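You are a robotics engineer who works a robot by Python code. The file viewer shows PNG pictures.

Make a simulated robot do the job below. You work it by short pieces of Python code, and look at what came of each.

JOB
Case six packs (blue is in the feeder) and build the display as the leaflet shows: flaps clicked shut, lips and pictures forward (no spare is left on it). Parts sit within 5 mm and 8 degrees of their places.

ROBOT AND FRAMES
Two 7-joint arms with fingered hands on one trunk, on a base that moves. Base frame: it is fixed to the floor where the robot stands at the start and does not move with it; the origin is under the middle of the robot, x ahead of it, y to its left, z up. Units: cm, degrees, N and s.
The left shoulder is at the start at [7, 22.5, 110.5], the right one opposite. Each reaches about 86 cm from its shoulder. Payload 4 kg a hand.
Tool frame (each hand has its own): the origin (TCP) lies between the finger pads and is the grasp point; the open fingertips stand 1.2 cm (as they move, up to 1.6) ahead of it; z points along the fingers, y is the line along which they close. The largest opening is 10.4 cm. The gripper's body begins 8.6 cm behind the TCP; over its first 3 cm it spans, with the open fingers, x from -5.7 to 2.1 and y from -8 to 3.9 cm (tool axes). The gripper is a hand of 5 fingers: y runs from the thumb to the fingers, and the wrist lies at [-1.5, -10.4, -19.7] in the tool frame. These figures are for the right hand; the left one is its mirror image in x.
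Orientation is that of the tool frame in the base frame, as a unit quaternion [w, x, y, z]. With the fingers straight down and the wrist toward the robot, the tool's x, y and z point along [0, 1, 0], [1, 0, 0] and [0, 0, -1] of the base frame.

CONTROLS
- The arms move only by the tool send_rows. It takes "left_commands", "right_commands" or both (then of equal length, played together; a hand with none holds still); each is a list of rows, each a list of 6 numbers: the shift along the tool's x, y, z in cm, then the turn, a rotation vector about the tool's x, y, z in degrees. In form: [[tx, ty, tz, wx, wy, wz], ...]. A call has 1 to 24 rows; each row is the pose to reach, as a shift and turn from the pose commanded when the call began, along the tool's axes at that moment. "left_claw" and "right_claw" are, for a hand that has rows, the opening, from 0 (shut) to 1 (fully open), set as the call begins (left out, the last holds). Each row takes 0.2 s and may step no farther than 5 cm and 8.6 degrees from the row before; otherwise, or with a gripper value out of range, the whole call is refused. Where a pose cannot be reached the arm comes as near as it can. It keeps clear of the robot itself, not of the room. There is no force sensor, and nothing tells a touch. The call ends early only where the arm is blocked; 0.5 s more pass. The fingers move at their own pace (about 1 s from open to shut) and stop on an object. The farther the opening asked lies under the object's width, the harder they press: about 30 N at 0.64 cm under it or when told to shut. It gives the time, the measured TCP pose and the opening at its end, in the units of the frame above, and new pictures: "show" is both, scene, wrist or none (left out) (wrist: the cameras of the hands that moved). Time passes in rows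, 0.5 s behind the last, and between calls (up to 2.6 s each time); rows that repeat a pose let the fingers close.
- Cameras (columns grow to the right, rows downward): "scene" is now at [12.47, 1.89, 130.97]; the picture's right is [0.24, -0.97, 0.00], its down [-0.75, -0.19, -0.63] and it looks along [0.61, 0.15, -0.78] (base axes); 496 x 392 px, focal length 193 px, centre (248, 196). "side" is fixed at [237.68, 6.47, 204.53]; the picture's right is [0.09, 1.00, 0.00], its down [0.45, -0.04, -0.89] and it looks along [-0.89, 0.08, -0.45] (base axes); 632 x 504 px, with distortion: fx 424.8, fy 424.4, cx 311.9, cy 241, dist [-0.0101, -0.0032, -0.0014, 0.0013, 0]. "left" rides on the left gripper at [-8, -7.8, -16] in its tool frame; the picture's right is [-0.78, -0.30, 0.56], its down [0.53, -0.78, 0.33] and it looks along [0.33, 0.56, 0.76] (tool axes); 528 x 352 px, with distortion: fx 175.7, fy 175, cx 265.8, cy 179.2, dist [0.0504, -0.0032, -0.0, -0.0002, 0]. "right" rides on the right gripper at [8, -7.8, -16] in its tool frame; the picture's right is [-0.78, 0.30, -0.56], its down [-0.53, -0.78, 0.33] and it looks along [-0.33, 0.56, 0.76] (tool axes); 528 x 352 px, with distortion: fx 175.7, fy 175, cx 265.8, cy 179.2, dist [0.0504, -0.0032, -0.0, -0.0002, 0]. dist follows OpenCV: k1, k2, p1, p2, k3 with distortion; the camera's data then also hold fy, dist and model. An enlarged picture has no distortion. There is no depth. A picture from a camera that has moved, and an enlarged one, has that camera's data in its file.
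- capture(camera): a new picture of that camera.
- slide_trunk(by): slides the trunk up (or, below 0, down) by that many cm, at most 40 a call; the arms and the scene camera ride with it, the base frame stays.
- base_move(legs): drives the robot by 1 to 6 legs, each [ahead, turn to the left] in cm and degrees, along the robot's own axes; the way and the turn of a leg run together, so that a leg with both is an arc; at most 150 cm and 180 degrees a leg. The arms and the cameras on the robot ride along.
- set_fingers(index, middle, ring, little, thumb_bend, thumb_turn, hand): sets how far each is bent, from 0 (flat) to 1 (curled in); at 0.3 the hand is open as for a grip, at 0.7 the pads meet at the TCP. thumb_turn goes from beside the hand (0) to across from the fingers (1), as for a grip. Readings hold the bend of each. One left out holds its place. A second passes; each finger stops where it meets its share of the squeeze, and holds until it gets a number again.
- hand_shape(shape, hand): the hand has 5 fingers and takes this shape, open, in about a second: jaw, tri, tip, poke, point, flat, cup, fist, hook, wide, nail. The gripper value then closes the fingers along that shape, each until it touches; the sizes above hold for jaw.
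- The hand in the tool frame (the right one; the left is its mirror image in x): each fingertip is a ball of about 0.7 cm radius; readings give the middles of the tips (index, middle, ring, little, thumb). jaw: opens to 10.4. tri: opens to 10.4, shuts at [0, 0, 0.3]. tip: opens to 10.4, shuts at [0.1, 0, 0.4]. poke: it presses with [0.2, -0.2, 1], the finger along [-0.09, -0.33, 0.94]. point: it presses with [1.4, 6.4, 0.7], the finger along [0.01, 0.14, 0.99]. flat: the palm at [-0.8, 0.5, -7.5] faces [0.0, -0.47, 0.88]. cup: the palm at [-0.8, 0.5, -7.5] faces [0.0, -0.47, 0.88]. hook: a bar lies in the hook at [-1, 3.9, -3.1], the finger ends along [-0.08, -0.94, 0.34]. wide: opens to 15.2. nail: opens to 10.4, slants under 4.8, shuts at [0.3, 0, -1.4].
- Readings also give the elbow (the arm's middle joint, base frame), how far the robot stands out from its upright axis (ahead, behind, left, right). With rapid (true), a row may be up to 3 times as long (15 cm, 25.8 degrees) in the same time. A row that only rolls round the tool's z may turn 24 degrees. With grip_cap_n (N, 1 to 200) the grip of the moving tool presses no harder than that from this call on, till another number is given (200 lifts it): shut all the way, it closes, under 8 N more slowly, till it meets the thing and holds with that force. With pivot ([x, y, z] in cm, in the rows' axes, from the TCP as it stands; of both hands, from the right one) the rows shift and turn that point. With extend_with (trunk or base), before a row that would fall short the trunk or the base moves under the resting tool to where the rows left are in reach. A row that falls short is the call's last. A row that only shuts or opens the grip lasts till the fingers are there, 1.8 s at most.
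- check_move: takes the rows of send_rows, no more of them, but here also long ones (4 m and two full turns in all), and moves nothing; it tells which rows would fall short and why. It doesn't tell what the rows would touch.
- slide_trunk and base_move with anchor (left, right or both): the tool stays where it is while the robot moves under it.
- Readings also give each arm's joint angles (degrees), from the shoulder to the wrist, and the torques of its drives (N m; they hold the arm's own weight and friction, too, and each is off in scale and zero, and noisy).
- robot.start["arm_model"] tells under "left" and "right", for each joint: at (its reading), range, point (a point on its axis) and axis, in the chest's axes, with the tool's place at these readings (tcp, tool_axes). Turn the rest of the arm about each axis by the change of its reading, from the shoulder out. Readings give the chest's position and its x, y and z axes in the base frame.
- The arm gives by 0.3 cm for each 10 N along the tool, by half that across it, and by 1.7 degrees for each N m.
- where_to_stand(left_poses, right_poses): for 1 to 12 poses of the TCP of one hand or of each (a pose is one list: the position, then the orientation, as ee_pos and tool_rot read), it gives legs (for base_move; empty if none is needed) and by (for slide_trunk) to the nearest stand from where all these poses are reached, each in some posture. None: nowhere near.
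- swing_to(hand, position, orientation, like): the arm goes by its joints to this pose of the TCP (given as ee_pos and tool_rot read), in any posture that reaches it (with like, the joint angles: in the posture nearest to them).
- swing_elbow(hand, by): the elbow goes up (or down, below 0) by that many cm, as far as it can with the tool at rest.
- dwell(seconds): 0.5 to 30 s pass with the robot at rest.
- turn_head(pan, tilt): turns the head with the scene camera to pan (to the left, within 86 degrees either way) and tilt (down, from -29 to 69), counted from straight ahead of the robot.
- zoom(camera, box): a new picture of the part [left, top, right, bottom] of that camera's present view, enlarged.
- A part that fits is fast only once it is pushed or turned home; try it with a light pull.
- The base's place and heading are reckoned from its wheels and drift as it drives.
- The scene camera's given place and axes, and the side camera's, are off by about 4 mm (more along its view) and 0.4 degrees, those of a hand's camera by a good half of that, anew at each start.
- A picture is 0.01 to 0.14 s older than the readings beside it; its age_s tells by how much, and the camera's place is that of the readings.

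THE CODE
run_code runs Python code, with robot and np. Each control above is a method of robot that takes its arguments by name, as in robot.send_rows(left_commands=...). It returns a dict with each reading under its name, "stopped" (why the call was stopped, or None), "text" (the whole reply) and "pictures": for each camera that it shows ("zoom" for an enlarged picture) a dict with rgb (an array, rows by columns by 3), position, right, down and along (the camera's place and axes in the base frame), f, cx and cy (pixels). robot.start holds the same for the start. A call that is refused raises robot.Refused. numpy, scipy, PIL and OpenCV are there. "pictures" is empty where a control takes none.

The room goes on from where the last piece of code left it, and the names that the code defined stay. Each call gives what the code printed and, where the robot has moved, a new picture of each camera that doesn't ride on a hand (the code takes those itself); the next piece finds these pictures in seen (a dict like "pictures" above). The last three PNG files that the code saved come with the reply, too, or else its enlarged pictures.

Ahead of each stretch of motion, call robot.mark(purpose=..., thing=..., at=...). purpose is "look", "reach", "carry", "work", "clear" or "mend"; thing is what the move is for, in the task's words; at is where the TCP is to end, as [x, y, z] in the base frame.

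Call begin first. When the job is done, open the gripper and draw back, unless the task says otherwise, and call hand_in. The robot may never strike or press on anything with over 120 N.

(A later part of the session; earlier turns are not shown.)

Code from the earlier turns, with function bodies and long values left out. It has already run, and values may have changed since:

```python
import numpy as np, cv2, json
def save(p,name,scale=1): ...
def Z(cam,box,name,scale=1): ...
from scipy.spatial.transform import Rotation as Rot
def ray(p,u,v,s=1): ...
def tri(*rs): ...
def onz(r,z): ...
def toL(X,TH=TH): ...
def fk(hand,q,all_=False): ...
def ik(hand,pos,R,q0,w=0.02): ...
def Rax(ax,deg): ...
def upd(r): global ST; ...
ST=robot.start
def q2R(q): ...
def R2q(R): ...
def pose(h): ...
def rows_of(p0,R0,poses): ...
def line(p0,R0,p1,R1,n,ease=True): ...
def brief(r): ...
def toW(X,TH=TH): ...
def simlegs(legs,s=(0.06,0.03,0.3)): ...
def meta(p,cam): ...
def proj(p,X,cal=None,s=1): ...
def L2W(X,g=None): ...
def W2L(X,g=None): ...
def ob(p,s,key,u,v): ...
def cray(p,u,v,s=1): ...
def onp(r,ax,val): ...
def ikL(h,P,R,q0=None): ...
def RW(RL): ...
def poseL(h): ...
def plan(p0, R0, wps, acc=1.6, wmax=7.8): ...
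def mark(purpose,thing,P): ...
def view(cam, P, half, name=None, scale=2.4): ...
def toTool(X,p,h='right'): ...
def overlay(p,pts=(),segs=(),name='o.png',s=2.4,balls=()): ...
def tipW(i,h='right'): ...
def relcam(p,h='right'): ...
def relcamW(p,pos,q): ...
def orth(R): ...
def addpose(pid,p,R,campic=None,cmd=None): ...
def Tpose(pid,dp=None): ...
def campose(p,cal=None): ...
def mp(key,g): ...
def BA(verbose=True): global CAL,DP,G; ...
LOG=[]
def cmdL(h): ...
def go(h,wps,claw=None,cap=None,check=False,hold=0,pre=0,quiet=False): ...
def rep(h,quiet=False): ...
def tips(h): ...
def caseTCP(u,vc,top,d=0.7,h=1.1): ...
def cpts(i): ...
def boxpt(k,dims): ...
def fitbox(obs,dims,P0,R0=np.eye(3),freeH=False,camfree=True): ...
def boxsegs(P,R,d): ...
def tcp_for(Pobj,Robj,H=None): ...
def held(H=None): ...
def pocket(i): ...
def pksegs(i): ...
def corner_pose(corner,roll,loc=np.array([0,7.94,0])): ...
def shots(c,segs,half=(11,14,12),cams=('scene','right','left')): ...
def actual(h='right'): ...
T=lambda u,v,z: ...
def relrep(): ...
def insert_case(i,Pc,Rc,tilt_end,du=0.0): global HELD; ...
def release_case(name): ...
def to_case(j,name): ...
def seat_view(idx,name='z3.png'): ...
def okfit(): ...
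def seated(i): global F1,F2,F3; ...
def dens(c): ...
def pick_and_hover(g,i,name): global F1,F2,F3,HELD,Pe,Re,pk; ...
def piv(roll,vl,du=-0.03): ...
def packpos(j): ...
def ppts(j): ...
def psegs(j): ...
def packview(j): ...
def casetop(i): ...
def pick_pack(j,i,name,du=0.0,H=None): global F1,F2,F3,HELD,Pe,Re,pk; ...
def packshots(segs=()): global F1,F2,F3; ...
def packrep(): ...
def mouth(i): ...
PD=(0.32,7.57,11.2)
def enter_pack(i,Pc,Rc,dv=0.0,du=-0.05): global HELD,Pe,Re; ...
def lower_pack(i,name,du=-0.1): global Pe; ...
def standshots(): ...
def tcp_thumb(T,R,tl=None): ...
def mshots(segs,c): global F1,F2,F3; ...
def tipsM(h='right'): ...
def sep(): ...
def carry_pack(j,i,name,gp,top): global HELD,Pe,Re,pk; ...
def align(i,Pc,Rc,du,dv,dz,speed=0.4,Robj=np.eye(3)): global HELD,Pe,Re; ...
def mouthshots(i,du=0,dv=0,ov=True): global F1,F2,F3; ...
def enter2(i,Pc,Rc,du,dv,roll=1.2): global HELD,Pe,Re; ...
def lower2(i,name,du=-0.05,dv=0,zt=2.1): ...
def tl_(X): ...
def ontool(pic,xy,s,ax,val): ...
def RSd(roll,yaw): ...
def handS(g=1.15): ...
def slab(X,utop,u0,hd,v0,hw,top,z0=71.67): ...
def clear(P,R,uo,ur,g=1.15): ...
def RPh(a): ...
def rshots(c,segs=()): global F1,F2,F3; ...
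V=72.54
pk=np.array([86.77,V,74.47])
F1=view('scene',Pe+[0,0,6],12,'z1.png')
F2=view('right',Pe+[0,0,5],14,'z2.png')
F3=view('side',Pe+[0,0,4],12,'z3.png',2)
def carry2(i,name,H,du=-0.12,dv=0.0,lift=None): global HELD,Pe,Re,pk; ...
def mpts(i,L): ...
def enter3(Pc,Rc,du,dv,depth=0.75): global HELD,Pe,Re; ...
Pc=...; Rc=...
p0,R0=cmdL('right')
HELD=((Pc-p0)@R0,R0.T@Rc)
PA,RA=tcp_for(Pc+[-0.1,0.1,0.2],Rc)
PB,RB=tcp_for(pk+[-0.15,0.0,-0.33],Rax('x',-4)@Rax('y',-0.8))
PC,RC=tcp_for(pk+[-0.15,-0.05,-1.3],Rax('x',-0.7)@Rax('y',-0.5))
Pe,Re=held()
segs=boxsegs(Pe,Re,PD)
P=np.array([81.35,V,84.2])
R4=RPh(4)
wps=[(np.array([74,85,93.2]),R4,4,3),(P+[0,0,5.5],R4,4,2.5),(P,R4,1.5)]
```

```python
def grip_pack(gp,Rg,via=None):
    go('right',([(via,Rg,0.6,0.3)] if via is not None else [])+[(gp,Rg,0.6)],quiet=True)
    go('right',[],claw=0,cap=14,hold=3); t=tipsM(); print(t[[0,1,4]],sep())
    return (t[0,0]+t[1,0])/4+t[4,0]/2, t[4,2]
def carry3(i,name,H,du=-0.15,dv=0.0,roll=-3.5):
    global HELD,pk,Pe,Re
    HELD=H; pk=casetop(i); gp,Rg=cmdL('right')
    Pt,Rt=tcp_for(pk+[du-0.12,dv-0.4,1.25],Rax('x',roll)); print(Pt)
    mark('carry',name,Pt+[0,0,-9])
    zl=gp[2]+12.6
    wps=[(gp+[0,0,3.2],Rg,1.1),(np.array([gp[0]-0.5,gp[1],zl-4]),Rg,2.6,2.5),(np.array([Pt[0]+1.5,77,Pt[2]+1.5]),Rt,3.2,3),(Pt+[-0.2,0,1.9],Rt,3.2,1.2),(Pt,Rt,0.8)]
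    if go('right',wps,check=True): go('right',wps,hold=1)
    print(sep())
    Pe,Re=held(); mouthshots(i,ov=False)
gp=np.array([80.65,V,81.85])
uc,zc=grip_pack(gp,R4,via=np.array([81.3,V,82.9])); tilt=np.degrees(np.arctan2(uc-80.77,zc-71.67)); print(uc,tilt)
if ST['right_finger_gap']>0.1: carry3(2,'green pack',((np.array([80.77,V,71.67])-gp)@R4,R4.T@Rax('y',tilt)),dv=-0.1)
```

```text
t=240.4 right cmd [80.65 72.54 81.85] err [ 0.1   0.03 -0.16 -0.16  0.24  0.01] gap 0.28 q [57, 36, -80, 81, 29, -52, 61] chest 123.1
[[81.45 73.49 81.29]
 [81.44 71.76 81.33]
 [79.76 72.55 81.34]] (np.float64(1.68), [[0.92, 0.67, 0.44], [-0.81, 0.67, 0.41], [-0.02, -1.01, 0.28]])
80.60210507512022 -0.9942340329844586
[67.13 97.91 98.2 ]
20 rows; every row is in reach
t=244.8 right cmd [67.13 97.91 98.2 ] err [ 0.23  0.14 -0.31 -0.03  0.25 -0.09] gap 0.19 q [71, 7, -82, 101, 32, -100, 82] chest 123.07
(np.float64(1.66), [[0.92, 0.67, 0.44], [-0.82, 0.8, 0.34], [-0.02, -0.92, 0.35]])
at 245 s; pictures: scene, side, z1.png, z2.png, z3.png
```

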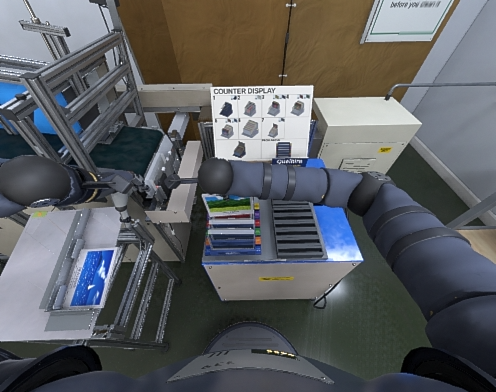

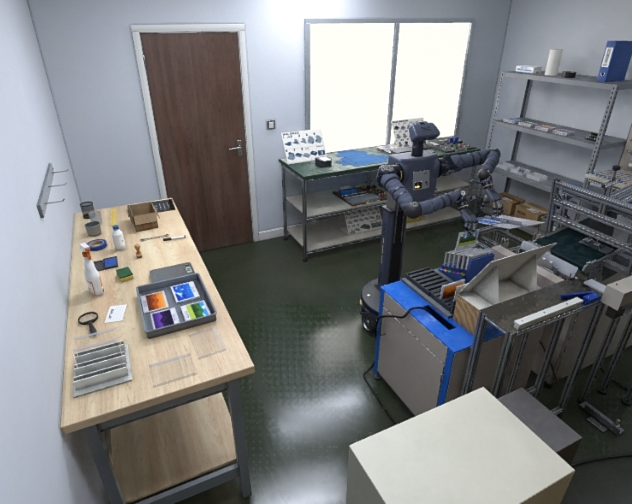

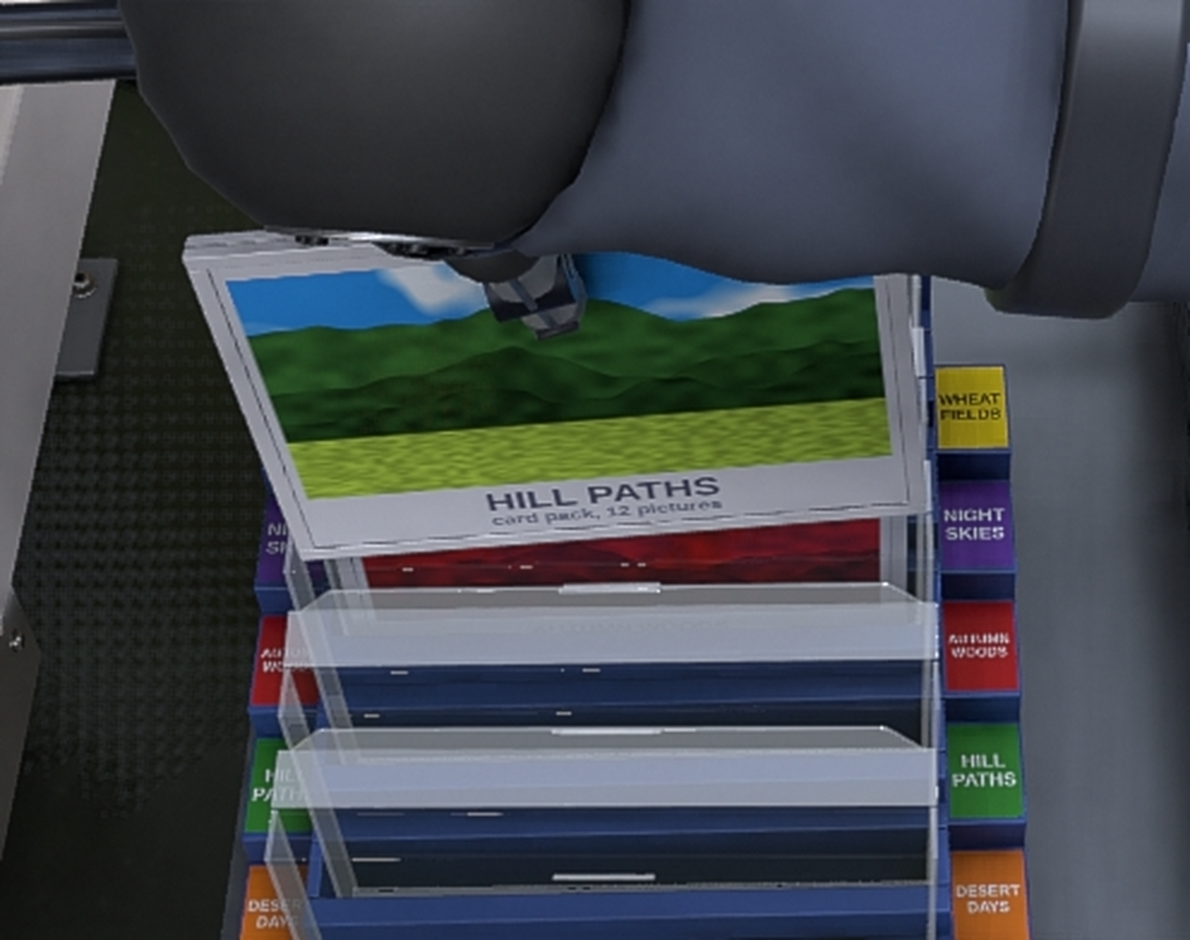

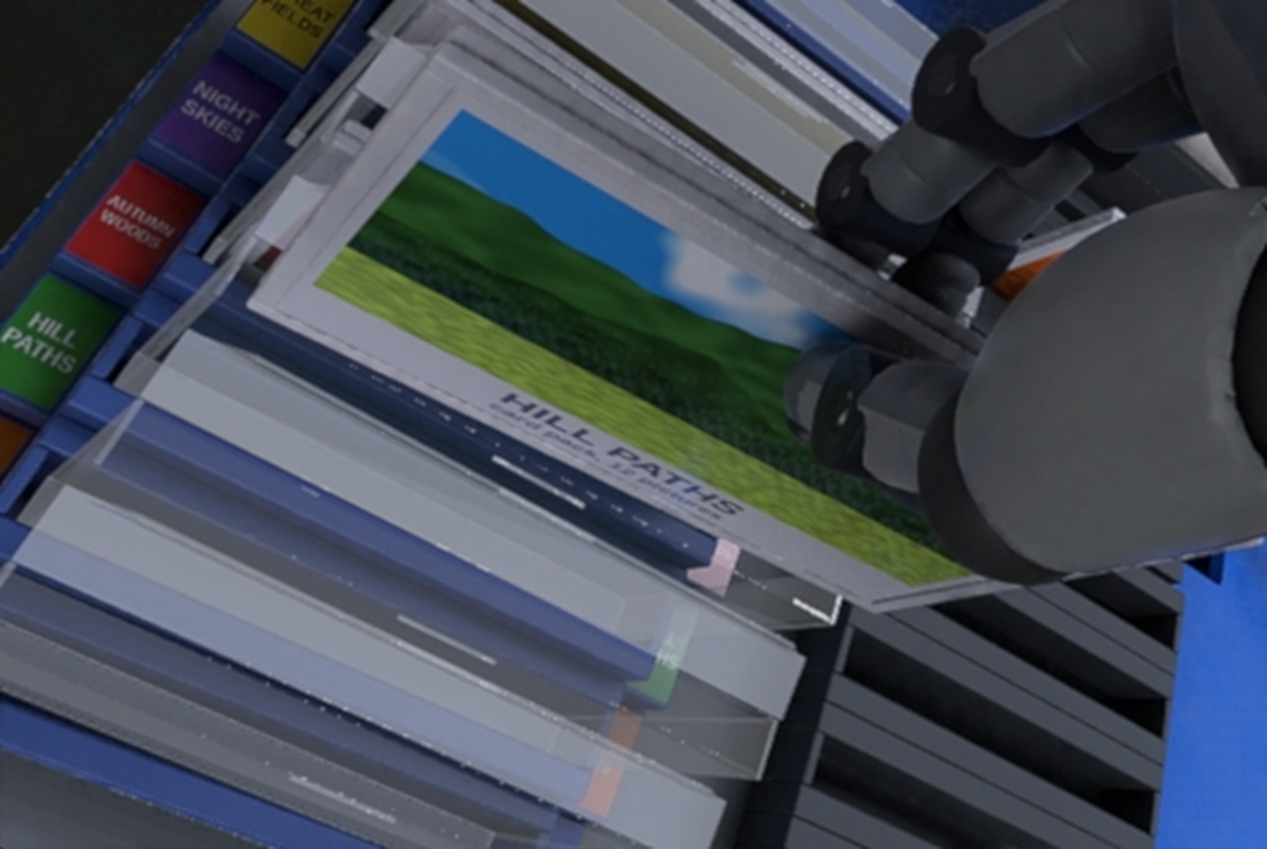

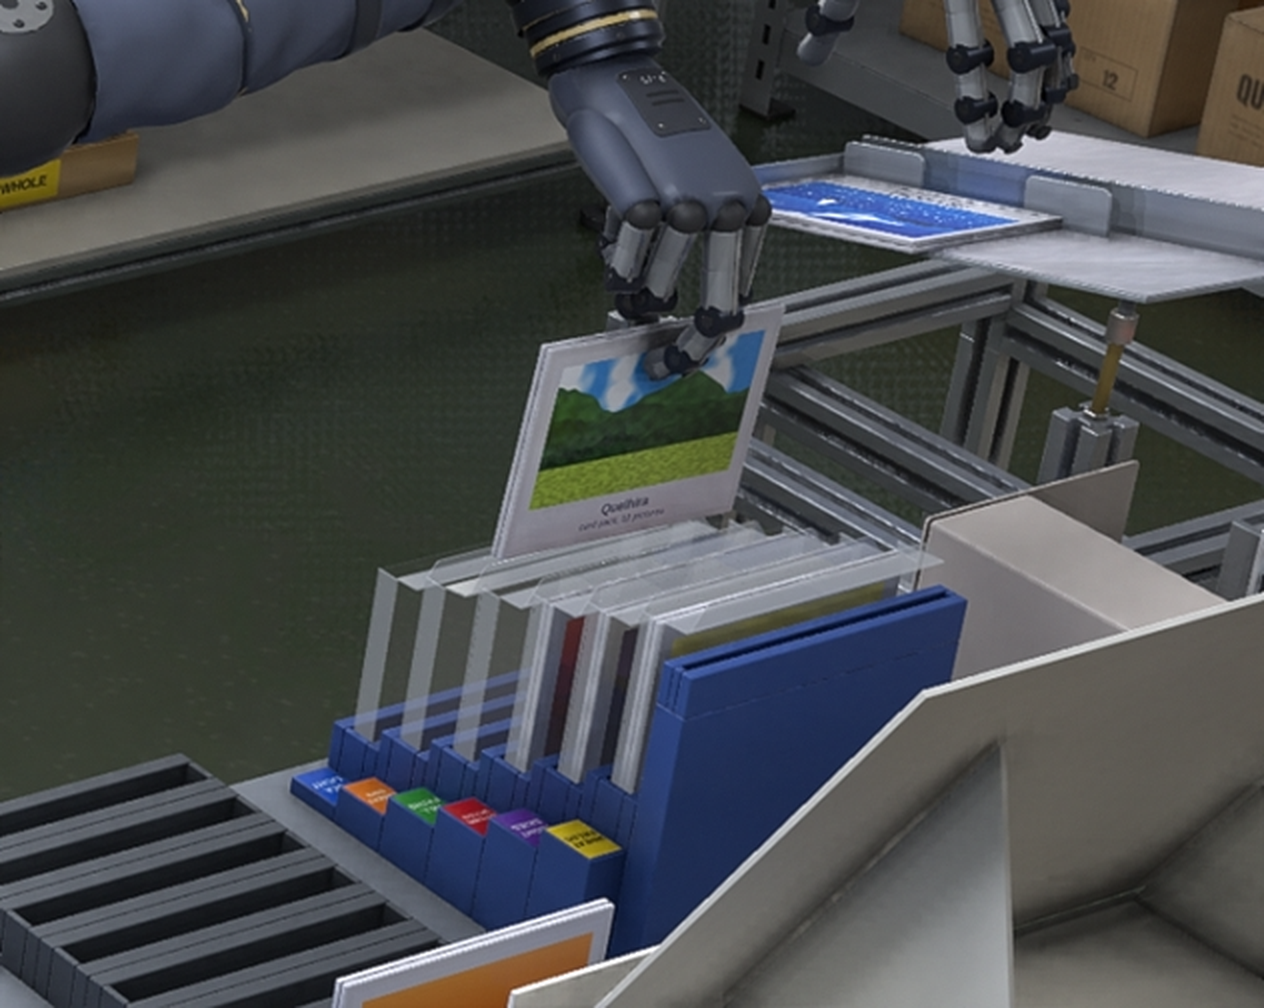

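```python
Pc,Rc=fitbox([(F1,2.4,{'tBL':(187,236),'tFL':(182,256),'bFL':(300,562),'bFR':(925,513)}),
 (F2,2.4,{'tFL':(432,58),'bFL':(246,306),'bFR':(876,613)}),
 (F3,2,{'tBR':(549,349),'tFR':(541,344),'tBL':(786,304),'bBR':(500,559),'bBL':(733,513)})],PD,Pe); packrep()
for k in ['bFL','bBL','bFR','bBR']: print(k,Pc+Rc@boxpt(k,PD)-pk)
mpts(2,[('sFL',F1,(283,574)),('sFront',F1,(407,570)),('sFront',F1,(633,565)),('sFR',F1,(936,560)),('rBL',F2,(257,232)),('rFR',F2,(836,625))])
segs=boxsegs(Pc,Rc,PD)+mouth(2)
A=view('right',casetop(2)+[0,7.3,0.3],3); overlay(A,segs=segs,name='z1.png'); B=view('right',casetop(2)+[0,-7.3,0.3],3); overlay(B,segs=segs,name='z2.png')
C=view('left',casetop(2)+[0,6,0.3],3); overlay(C,segs=segs,name='z3.png')
```

```text
bottom [67.   97.5  87.96] rot [-3.79  1.11  1.12] H 11.2 sd [  0.03   0.02   0.03   0.13   0.21   0.17 100.  ] res [-1, 0, 0, 1, 1, -2, 1, 0, 0, 0, 0, 0, -1, 1, 1, 0, 0, 0, 0, 1, 0, 0, -1, -2]
euler [-3.78  1.15  1.09] corners rel mouth [-0.5   7.26  0.68] [-0.19 -7.84  1.68] top [-0.14  0.45 12.35]
bFL [-0.82  7.25  0.69]
bBL [-0.18  7.27  0.67]
bFR [-0.51 -7.85  1.69]
bBR [ 0.13 -7.84  1.67]
sFL [-0.77  7.8 ]
sFront [-0.73  4.79]
sFront [-0.72 -0.72]
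sFR [-0.75 -8.12]
rBL [0.85 7.7 ]
rFR [-0.5  -8.22]
at 245 s; pictures: z1.png, z2.png, z3.png
```

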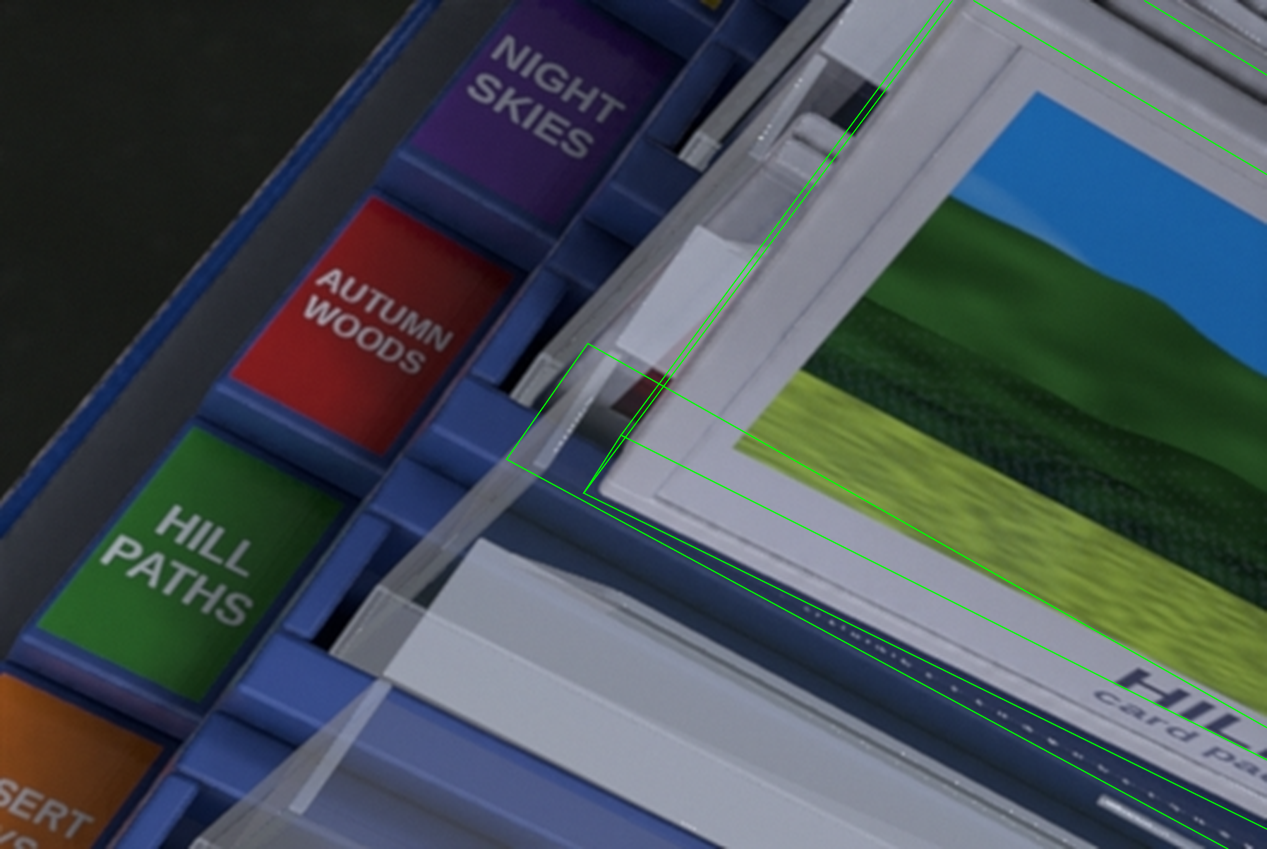

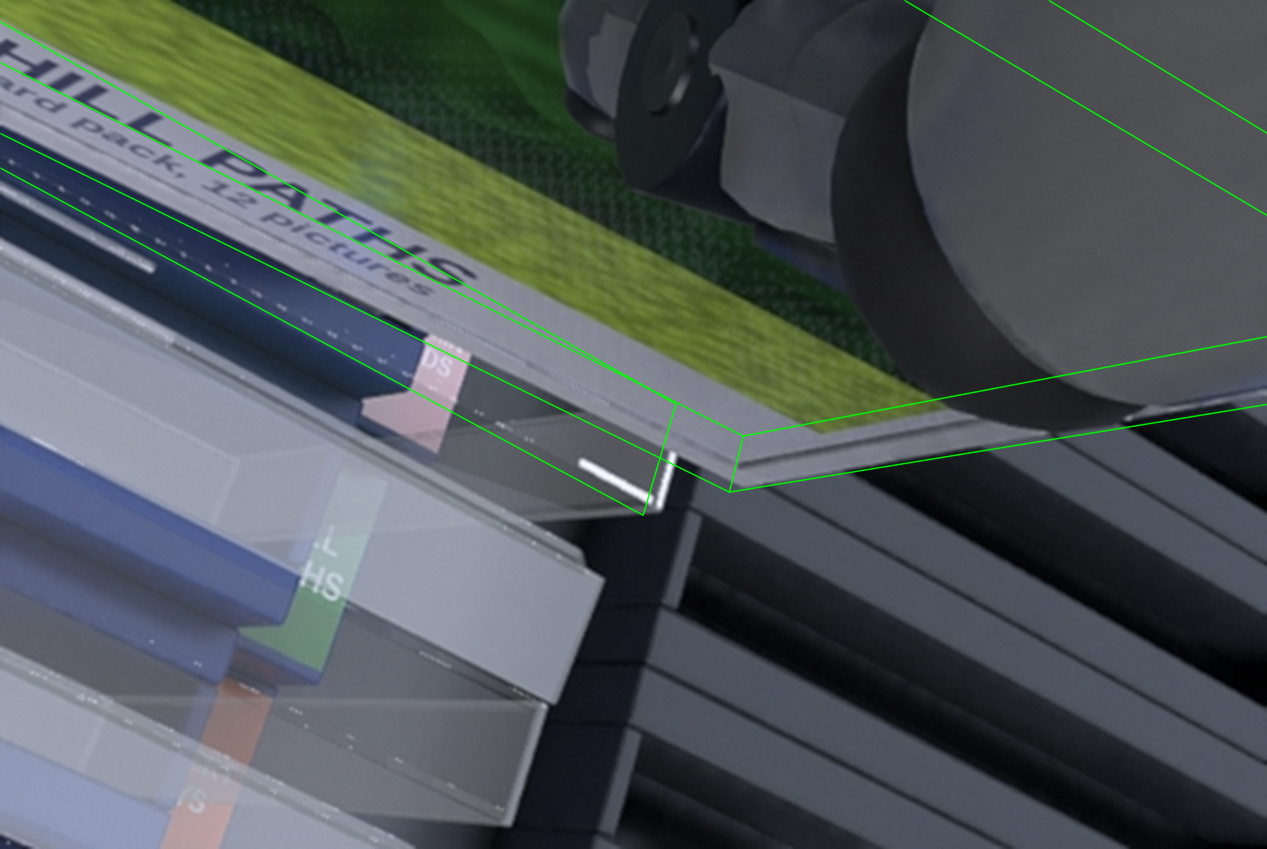

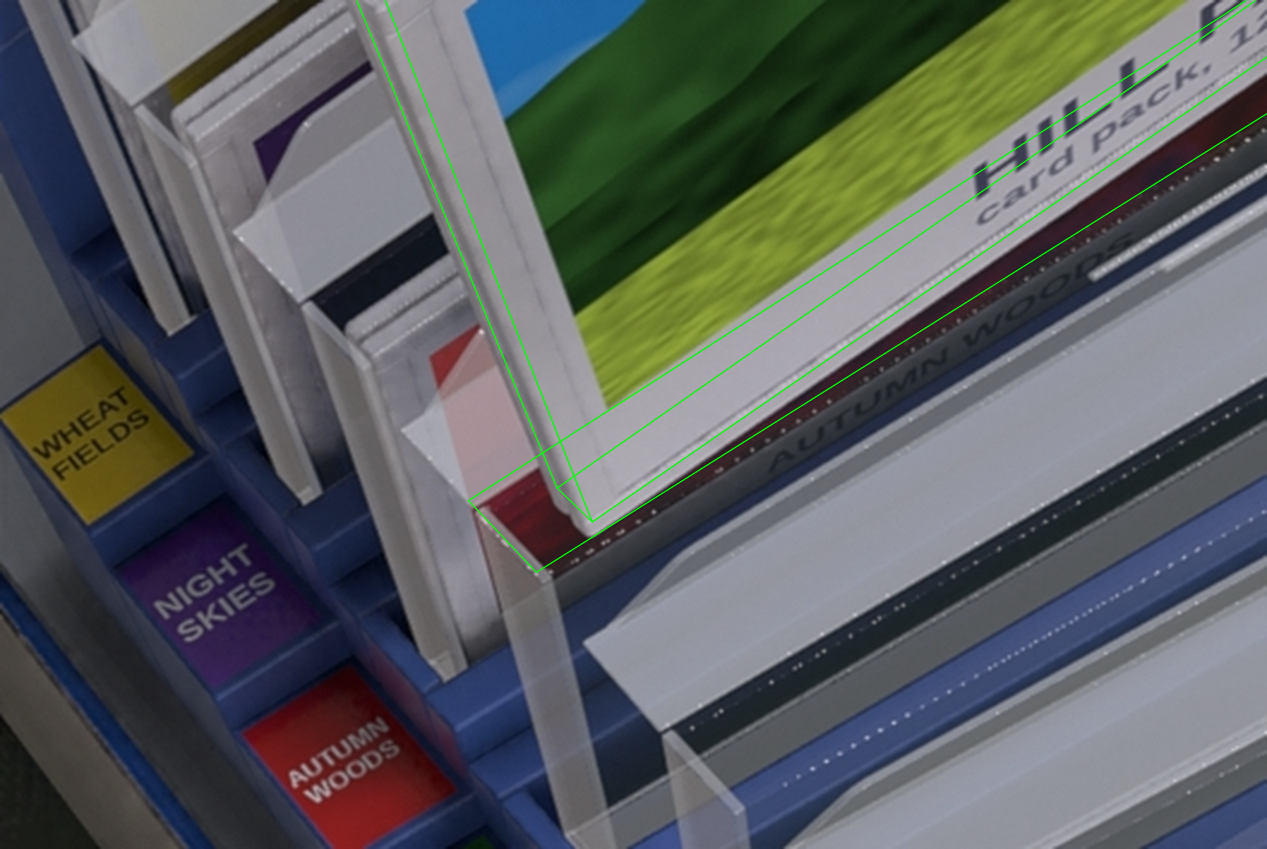

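```python
def est():
    # object pose from the measured hand pose
    p,R=poseL('right'); return p+R@HM[0],R@HM[1]
def sethold(Pc,Rc):
    global HELD,HM
    p0,R0=cmdL('right'); HELD=((Pc-p0)@R0,R0.T@Rc); p,R=poseL('right'); HM=((Pc-p)@R,R.T@Rc)
def enter4(Pc,Rc,mu,mv,bias=-0.06):
    global Pe,Re
    sethold(Pc,Rc); e=Rot.from_matrix(Rc).as_euler('xyz',degrees=True); roll=e[0]; pit=np.clip(e[1],-1.2,1.2); hz=7.57*np.sin(np.radians(-roll))
    Ro=lambda r,q:Rax('y',q)@Rax('x',r); tg=pk+[mu+bias,mv-0.15,0]
    P1,R1=tcp_for(tg+[0,0,hz+0.35],Ro(roll,pit)); go('right',[(P1,R1,0.3)],quiet=True)
    Pm,Rm=est(); d=(tg-(Pm+Rm@[0,7.57,0]-[0,7.57*np.cos(np.radians(roll)),0]))*[0.7,0.7,0]; print('corr',d)
    P2,R2=tcp_for(tg+d+[0,0,hz-0.5],Ro(roll,pit)); P3,R3=tcp_for(tg+d+[0,0.2,hz-0.85],Ro(roll,pit)); P4,R4=tcp_for(tg+d+[0,0.17,-1.3],Ro(-0.5,pit*0.5))
    go('right',[(P1+d,R1,0.2),(P2,R2,0.35),(P3,R3,0.3),(P4,R4,0.4)]); print(sep())
    Pe,Re=held(); segs=boxsegs(Pe,Re,PD)
    for cam,h,n in(('scene',12,'z1.png'),('right',13,'z2.png')): overlay(view(cam,Pe+[0,0,2.5],h),segs=segs,name=n)
enter4(Pc,Rc,-0.09,-0.16)
```

```text
corr [ 0.04  0.09 -0.  ]
t=247.5 right cmd [67.28 97.57 95.72] err [ 0.12  0.12 -0.13 -0.22  0.39  0.07] gap 0.18 q [69, 9, -84, 102, 30, -96, 85] chest 123.07
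(np.float64(1.72), [[0.92, 0.67, 0.44], [-0.82, 0.8, 0.34], [-0.17, -0.99, 0.26]])
at 248 s; pictures: scene, side, z1.png, z2.png
```

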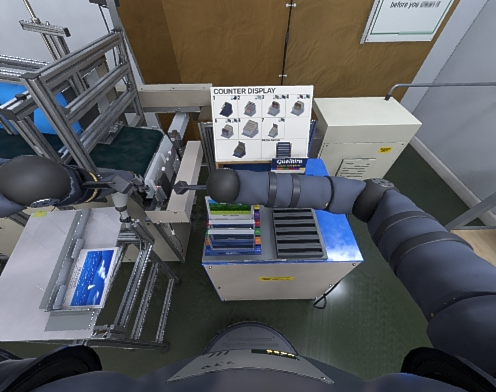

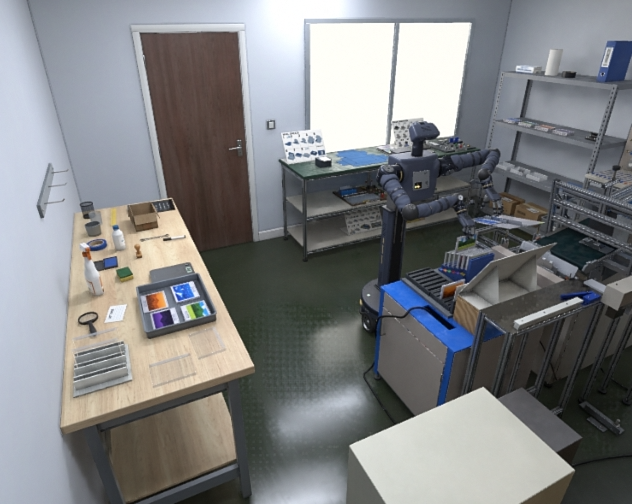

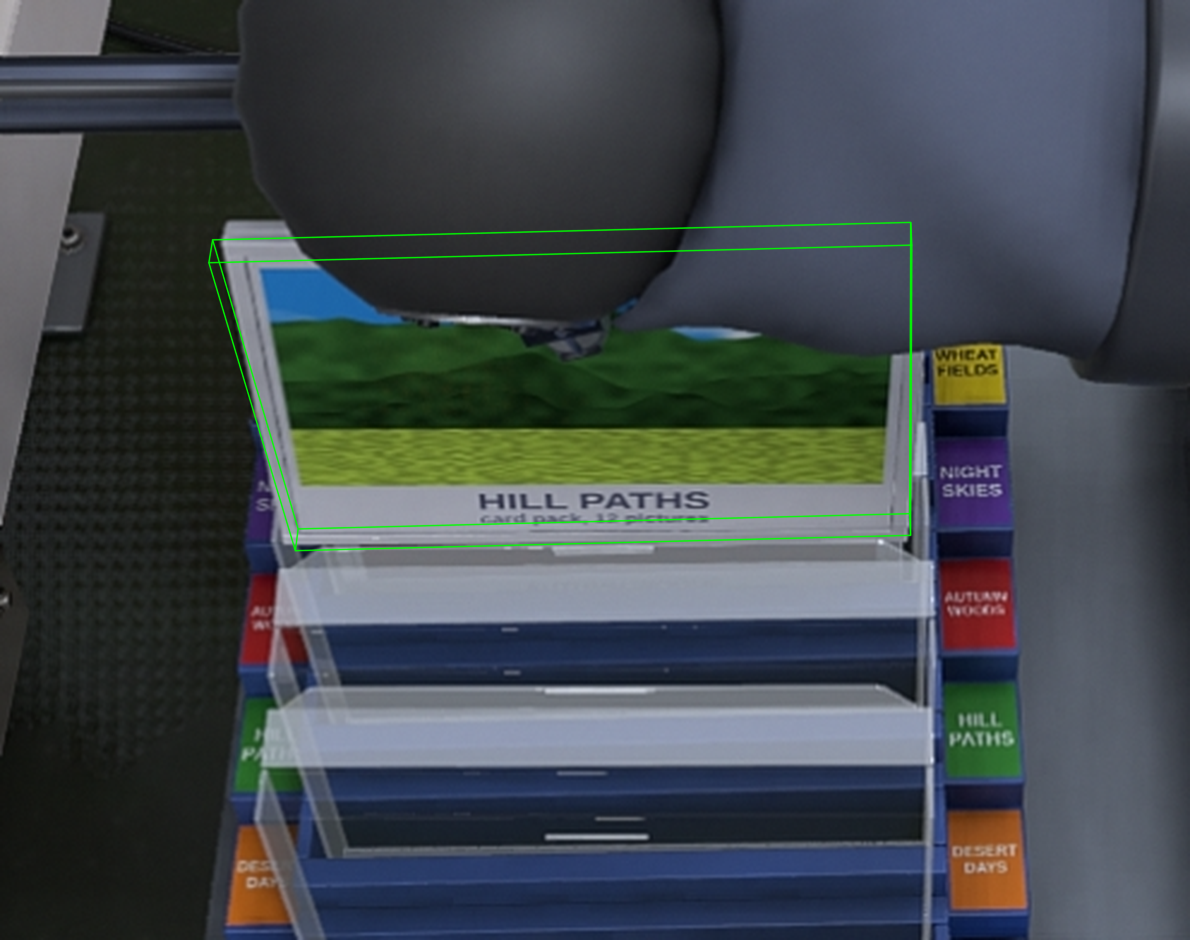

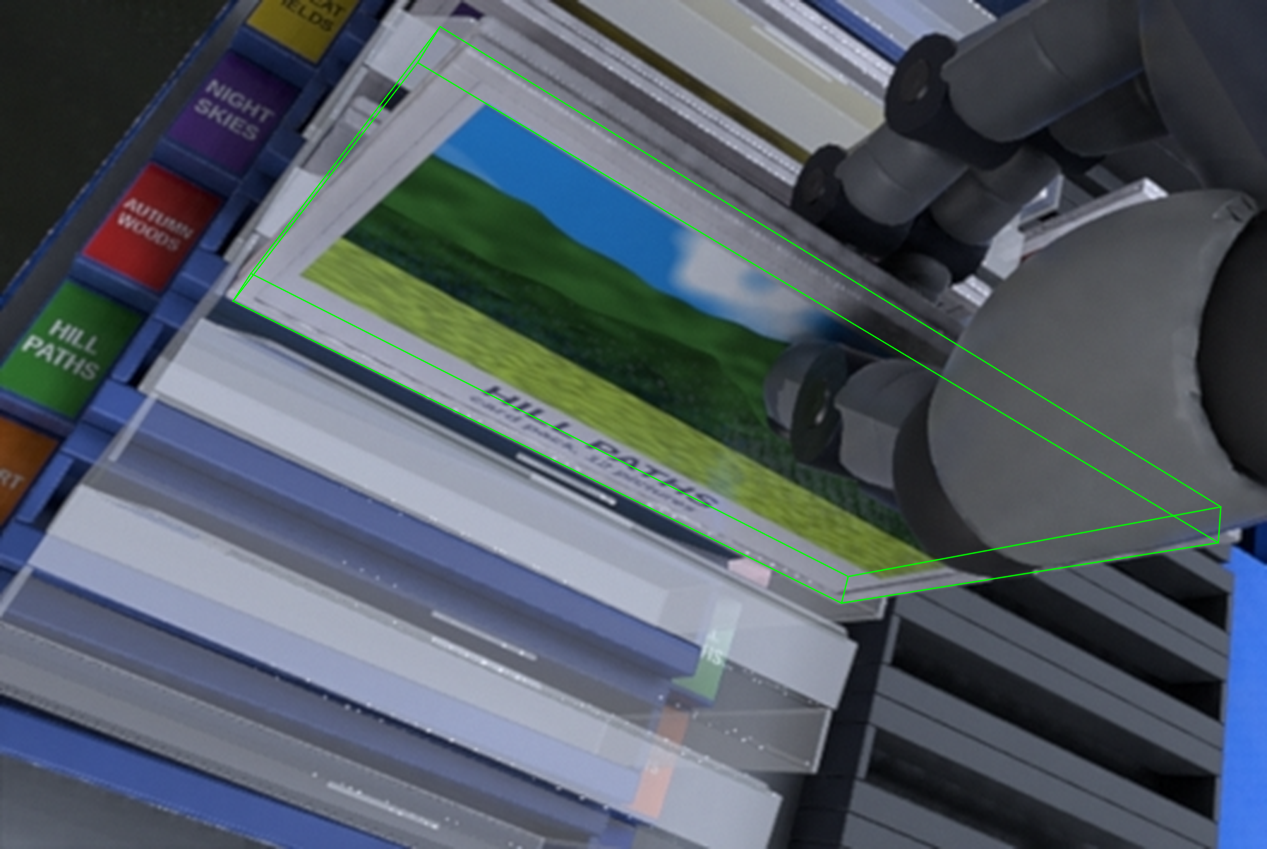

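```python
mouthshots(2,ov=False)
```

```text
at 248 s; pictures: z1.png, z2.png, z3.png
```

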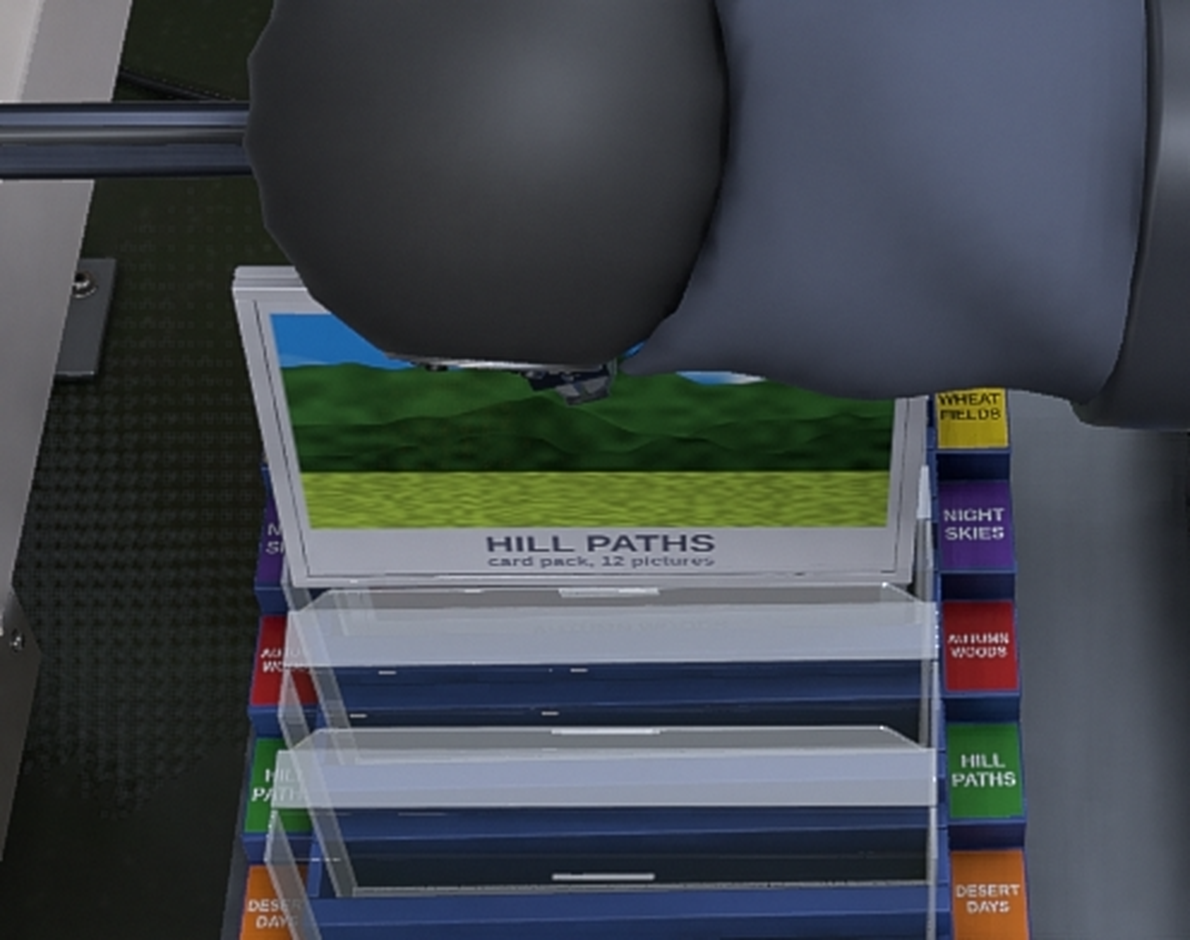

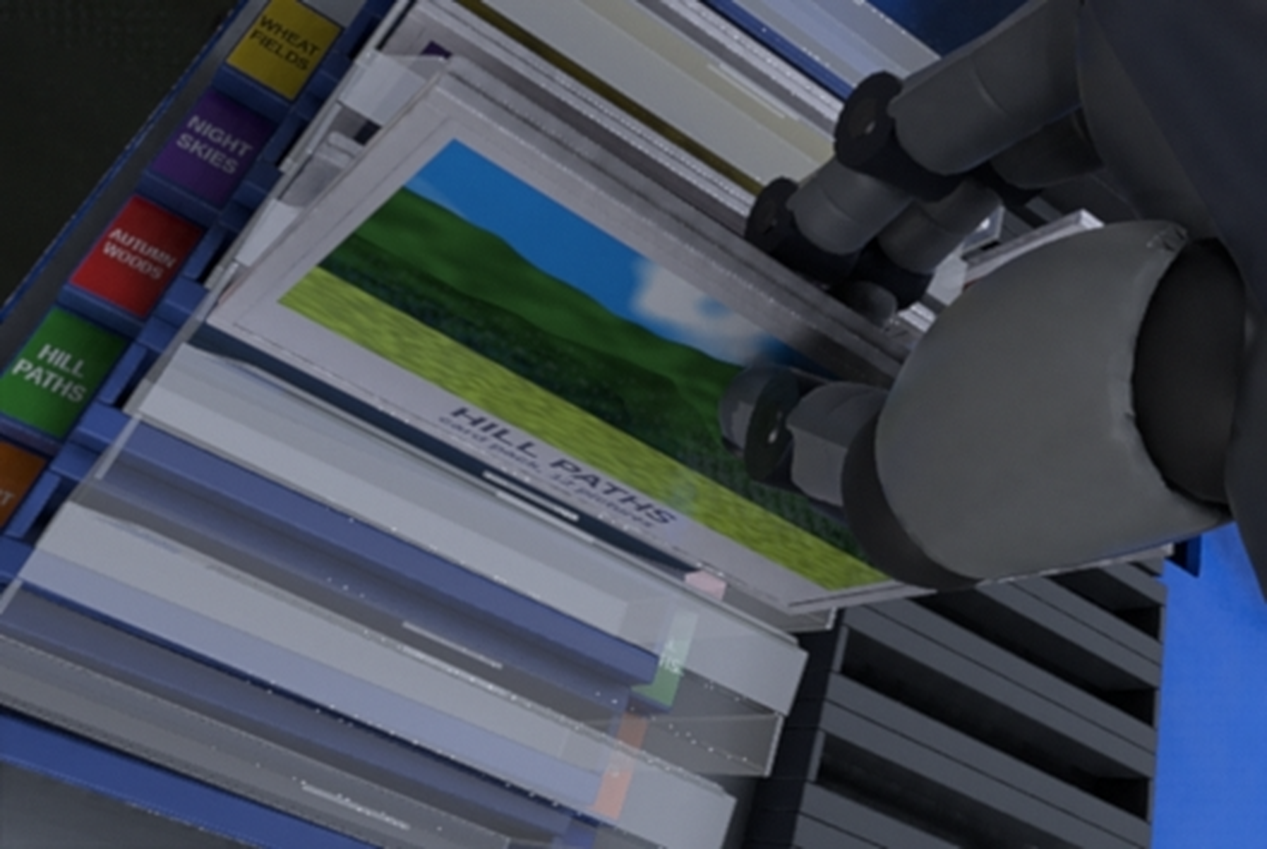

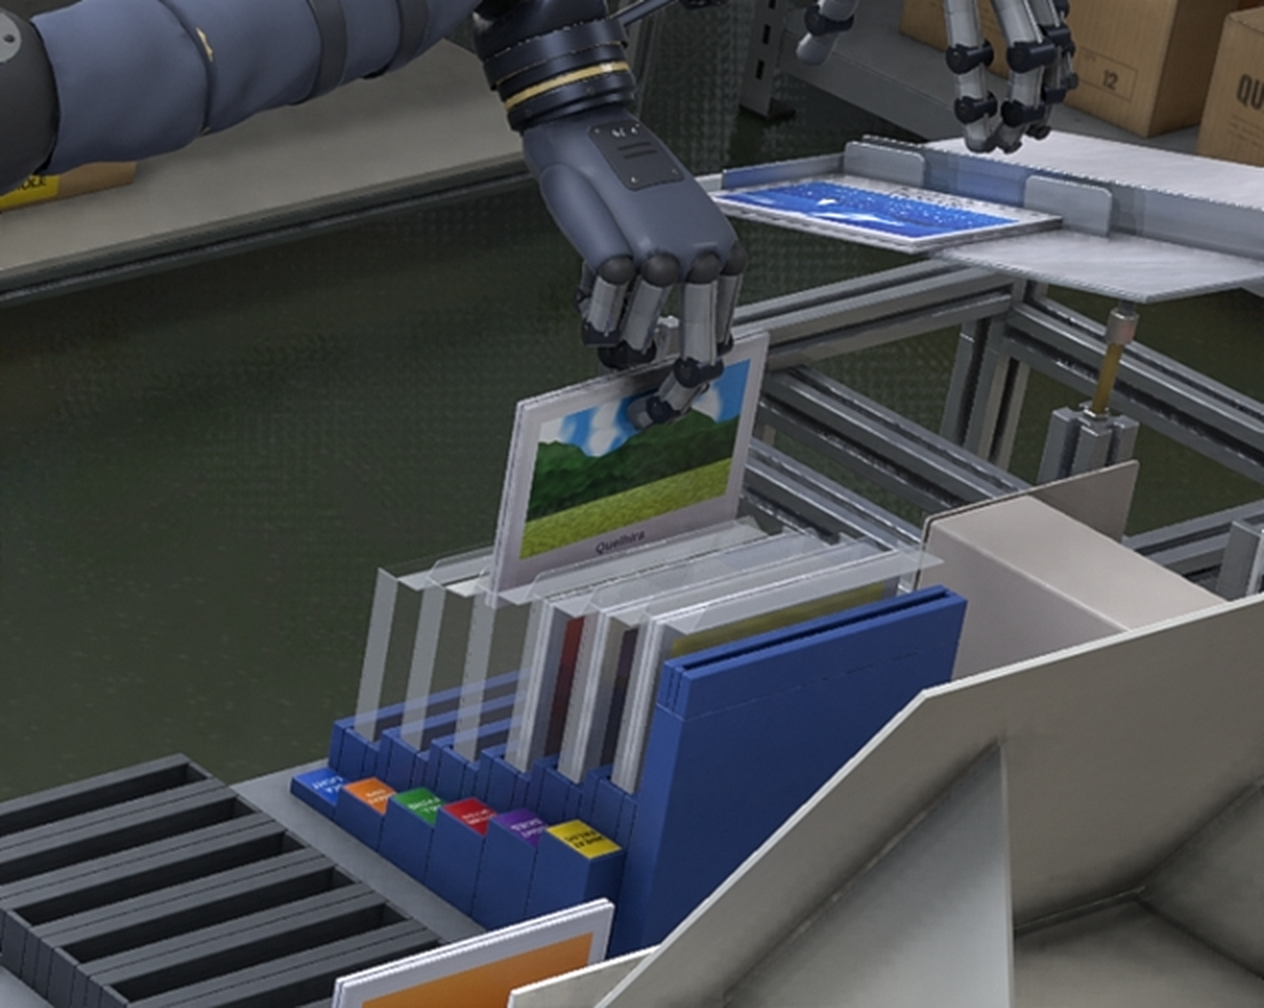

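```python
Pc,Rc=fitbox([(F1,2.4,{'tBL':(236,267),'tFL':(232,288),'bFL':(294,585),'bFR':(910,584)}),
 (F2,2.4,{'tBL':(453,53),'tFL':(436,80),'bFL':(208,322),'bFR':(786,613)}),
 (F3,2,{'tBR':(526,406),'tFR':(517,402),'tBL':(767,334)})],PD,Pe); packrep()
for k in ['bFL','bBL','bFR','bBR']: print(k,Pc+Rc@boxpt(k,PD)-pk)
A=view('right',casetop(2)+[0,7.3,0.],3,'z1.png'); C=view('left',casetop(2)+[0,6,0.],3,'z3.png')
```

```text
bottom [66.96 97.86 85.89] rot [2.32 1.57 0.35] H 11.2 sd [  0.04   0.02   0.04   0.13   0.21   0.19 100.  ] res [0, -1, 0, 0, 0, 1, 0, 0, 1, 0, -1, 3, 0, -2, 0, 0, 1, 1, 0, -1, 2, -1]
euler [2.32 1.57 0.38] corners rel mouth [-0.43  7.63 -0.58] [-0.34 -7.5  -1.2 ] top [-0.08 -0.39 10.3 ]
bFL [-0.75  7.62 -0.57]
bBL [-0.11  7.63 -0.59]
bFR [-0.66 -7.5  -1.19]
bBR [-0.02 -7.5  -1.2 ]
at 248 s; pictures: z1.png, z3.png
```

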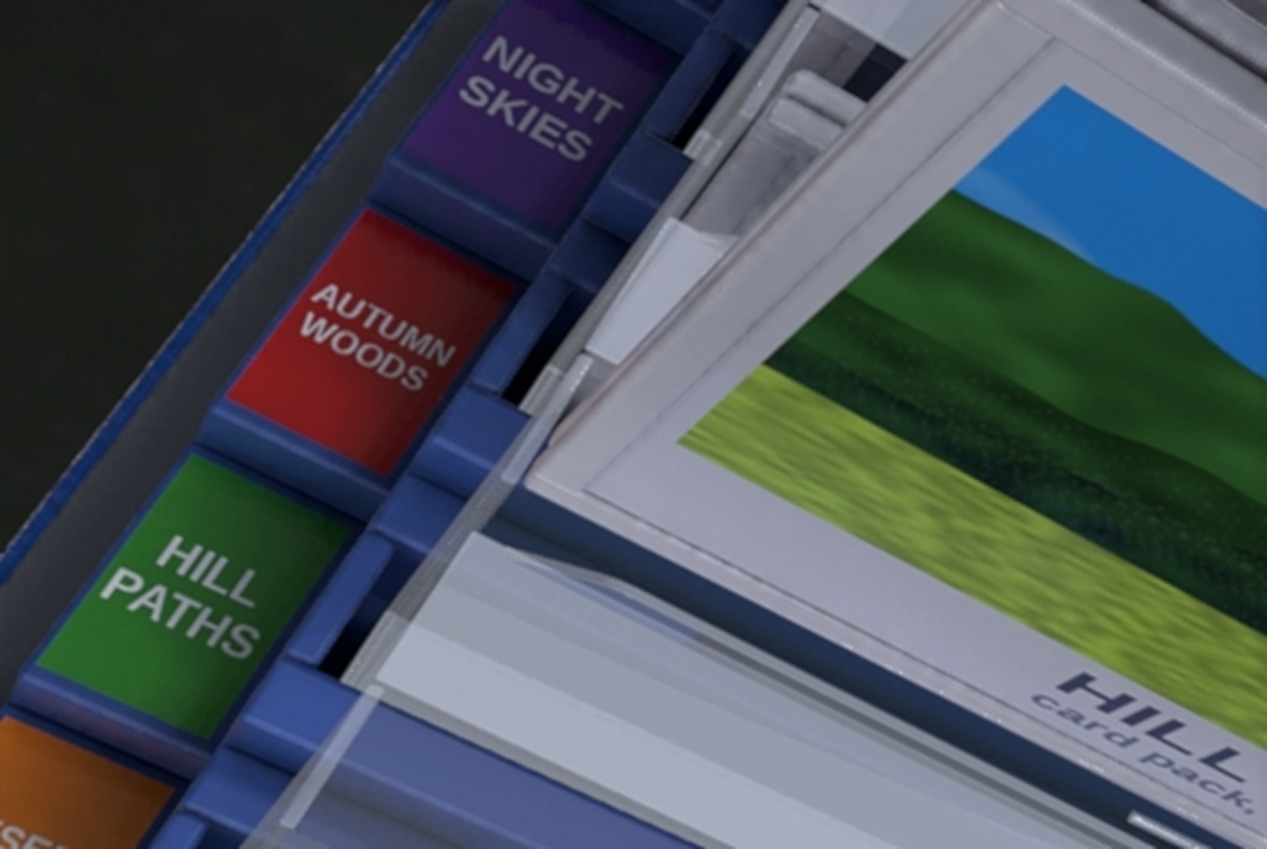

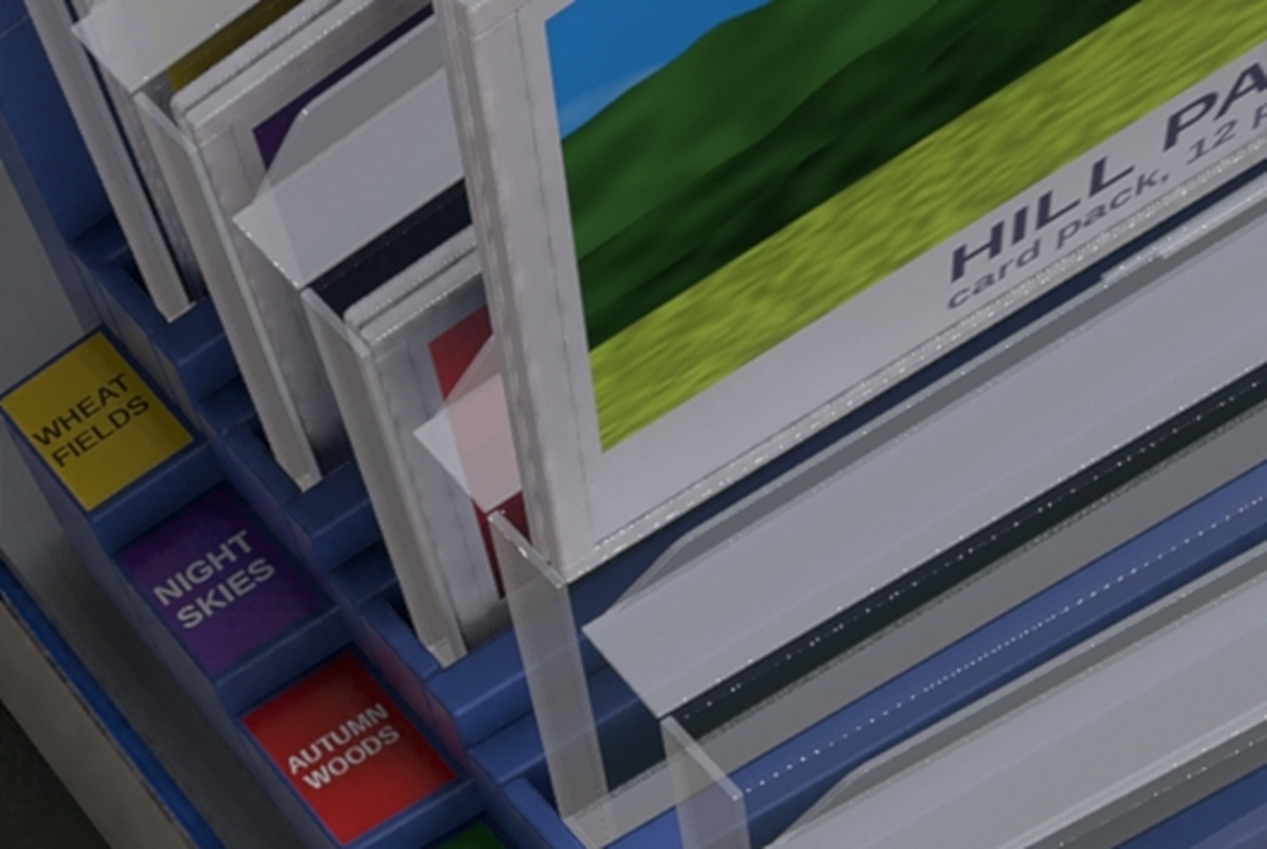

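```python
def lower3(i,name,Pc,Rc,mu,mv,zt=2.15):
    sethold(Pc,Rc); pk=casetop(i)
    P1,R1=tcp_for(pk+[mu,mv,Pc[2]-pk[2]-1.3],np.eye(3)); p1=np.array([P1[0],P1[1],pk[2]+zt]); print(P1,p1)
    go('right',[(P1,R1,0.5,0.3),(p1,R1,1.3)])
    if LOG[-1][2][2]>0.15: print('load!'); return False
    mark('clear',name,p1+[0,0,3])
    go('right',[(p1+[0,0,3.0],R1,1.0)],claw=0.115,pre=3)
    return True
lower3(2,'green pack',Pc,Rc,-0.1,-0.14); standshots()
```

```text
[67.29 97.76 94.43] [67.29 97.76 88.93]
t=249.6 right cmd [67.29 97.76 88.93] err [ 0.28  0.18 -0.1  -0.25  0.34 -0.05] gap 0.23 q [64, 7, -90, 96, 22, -91, 88] chest 123.35
t=252.0 right cmd [67.29 97.76 91.93] err [ 0.1   0.14 -0.04 -0.25  0.34 -0.05] gap 1.12 q [66, 7, -88, 99, 24, -95, 87] chest 123.35
at 252 s; pictures: scene, side, z1.png, z2.png, z3.png
```

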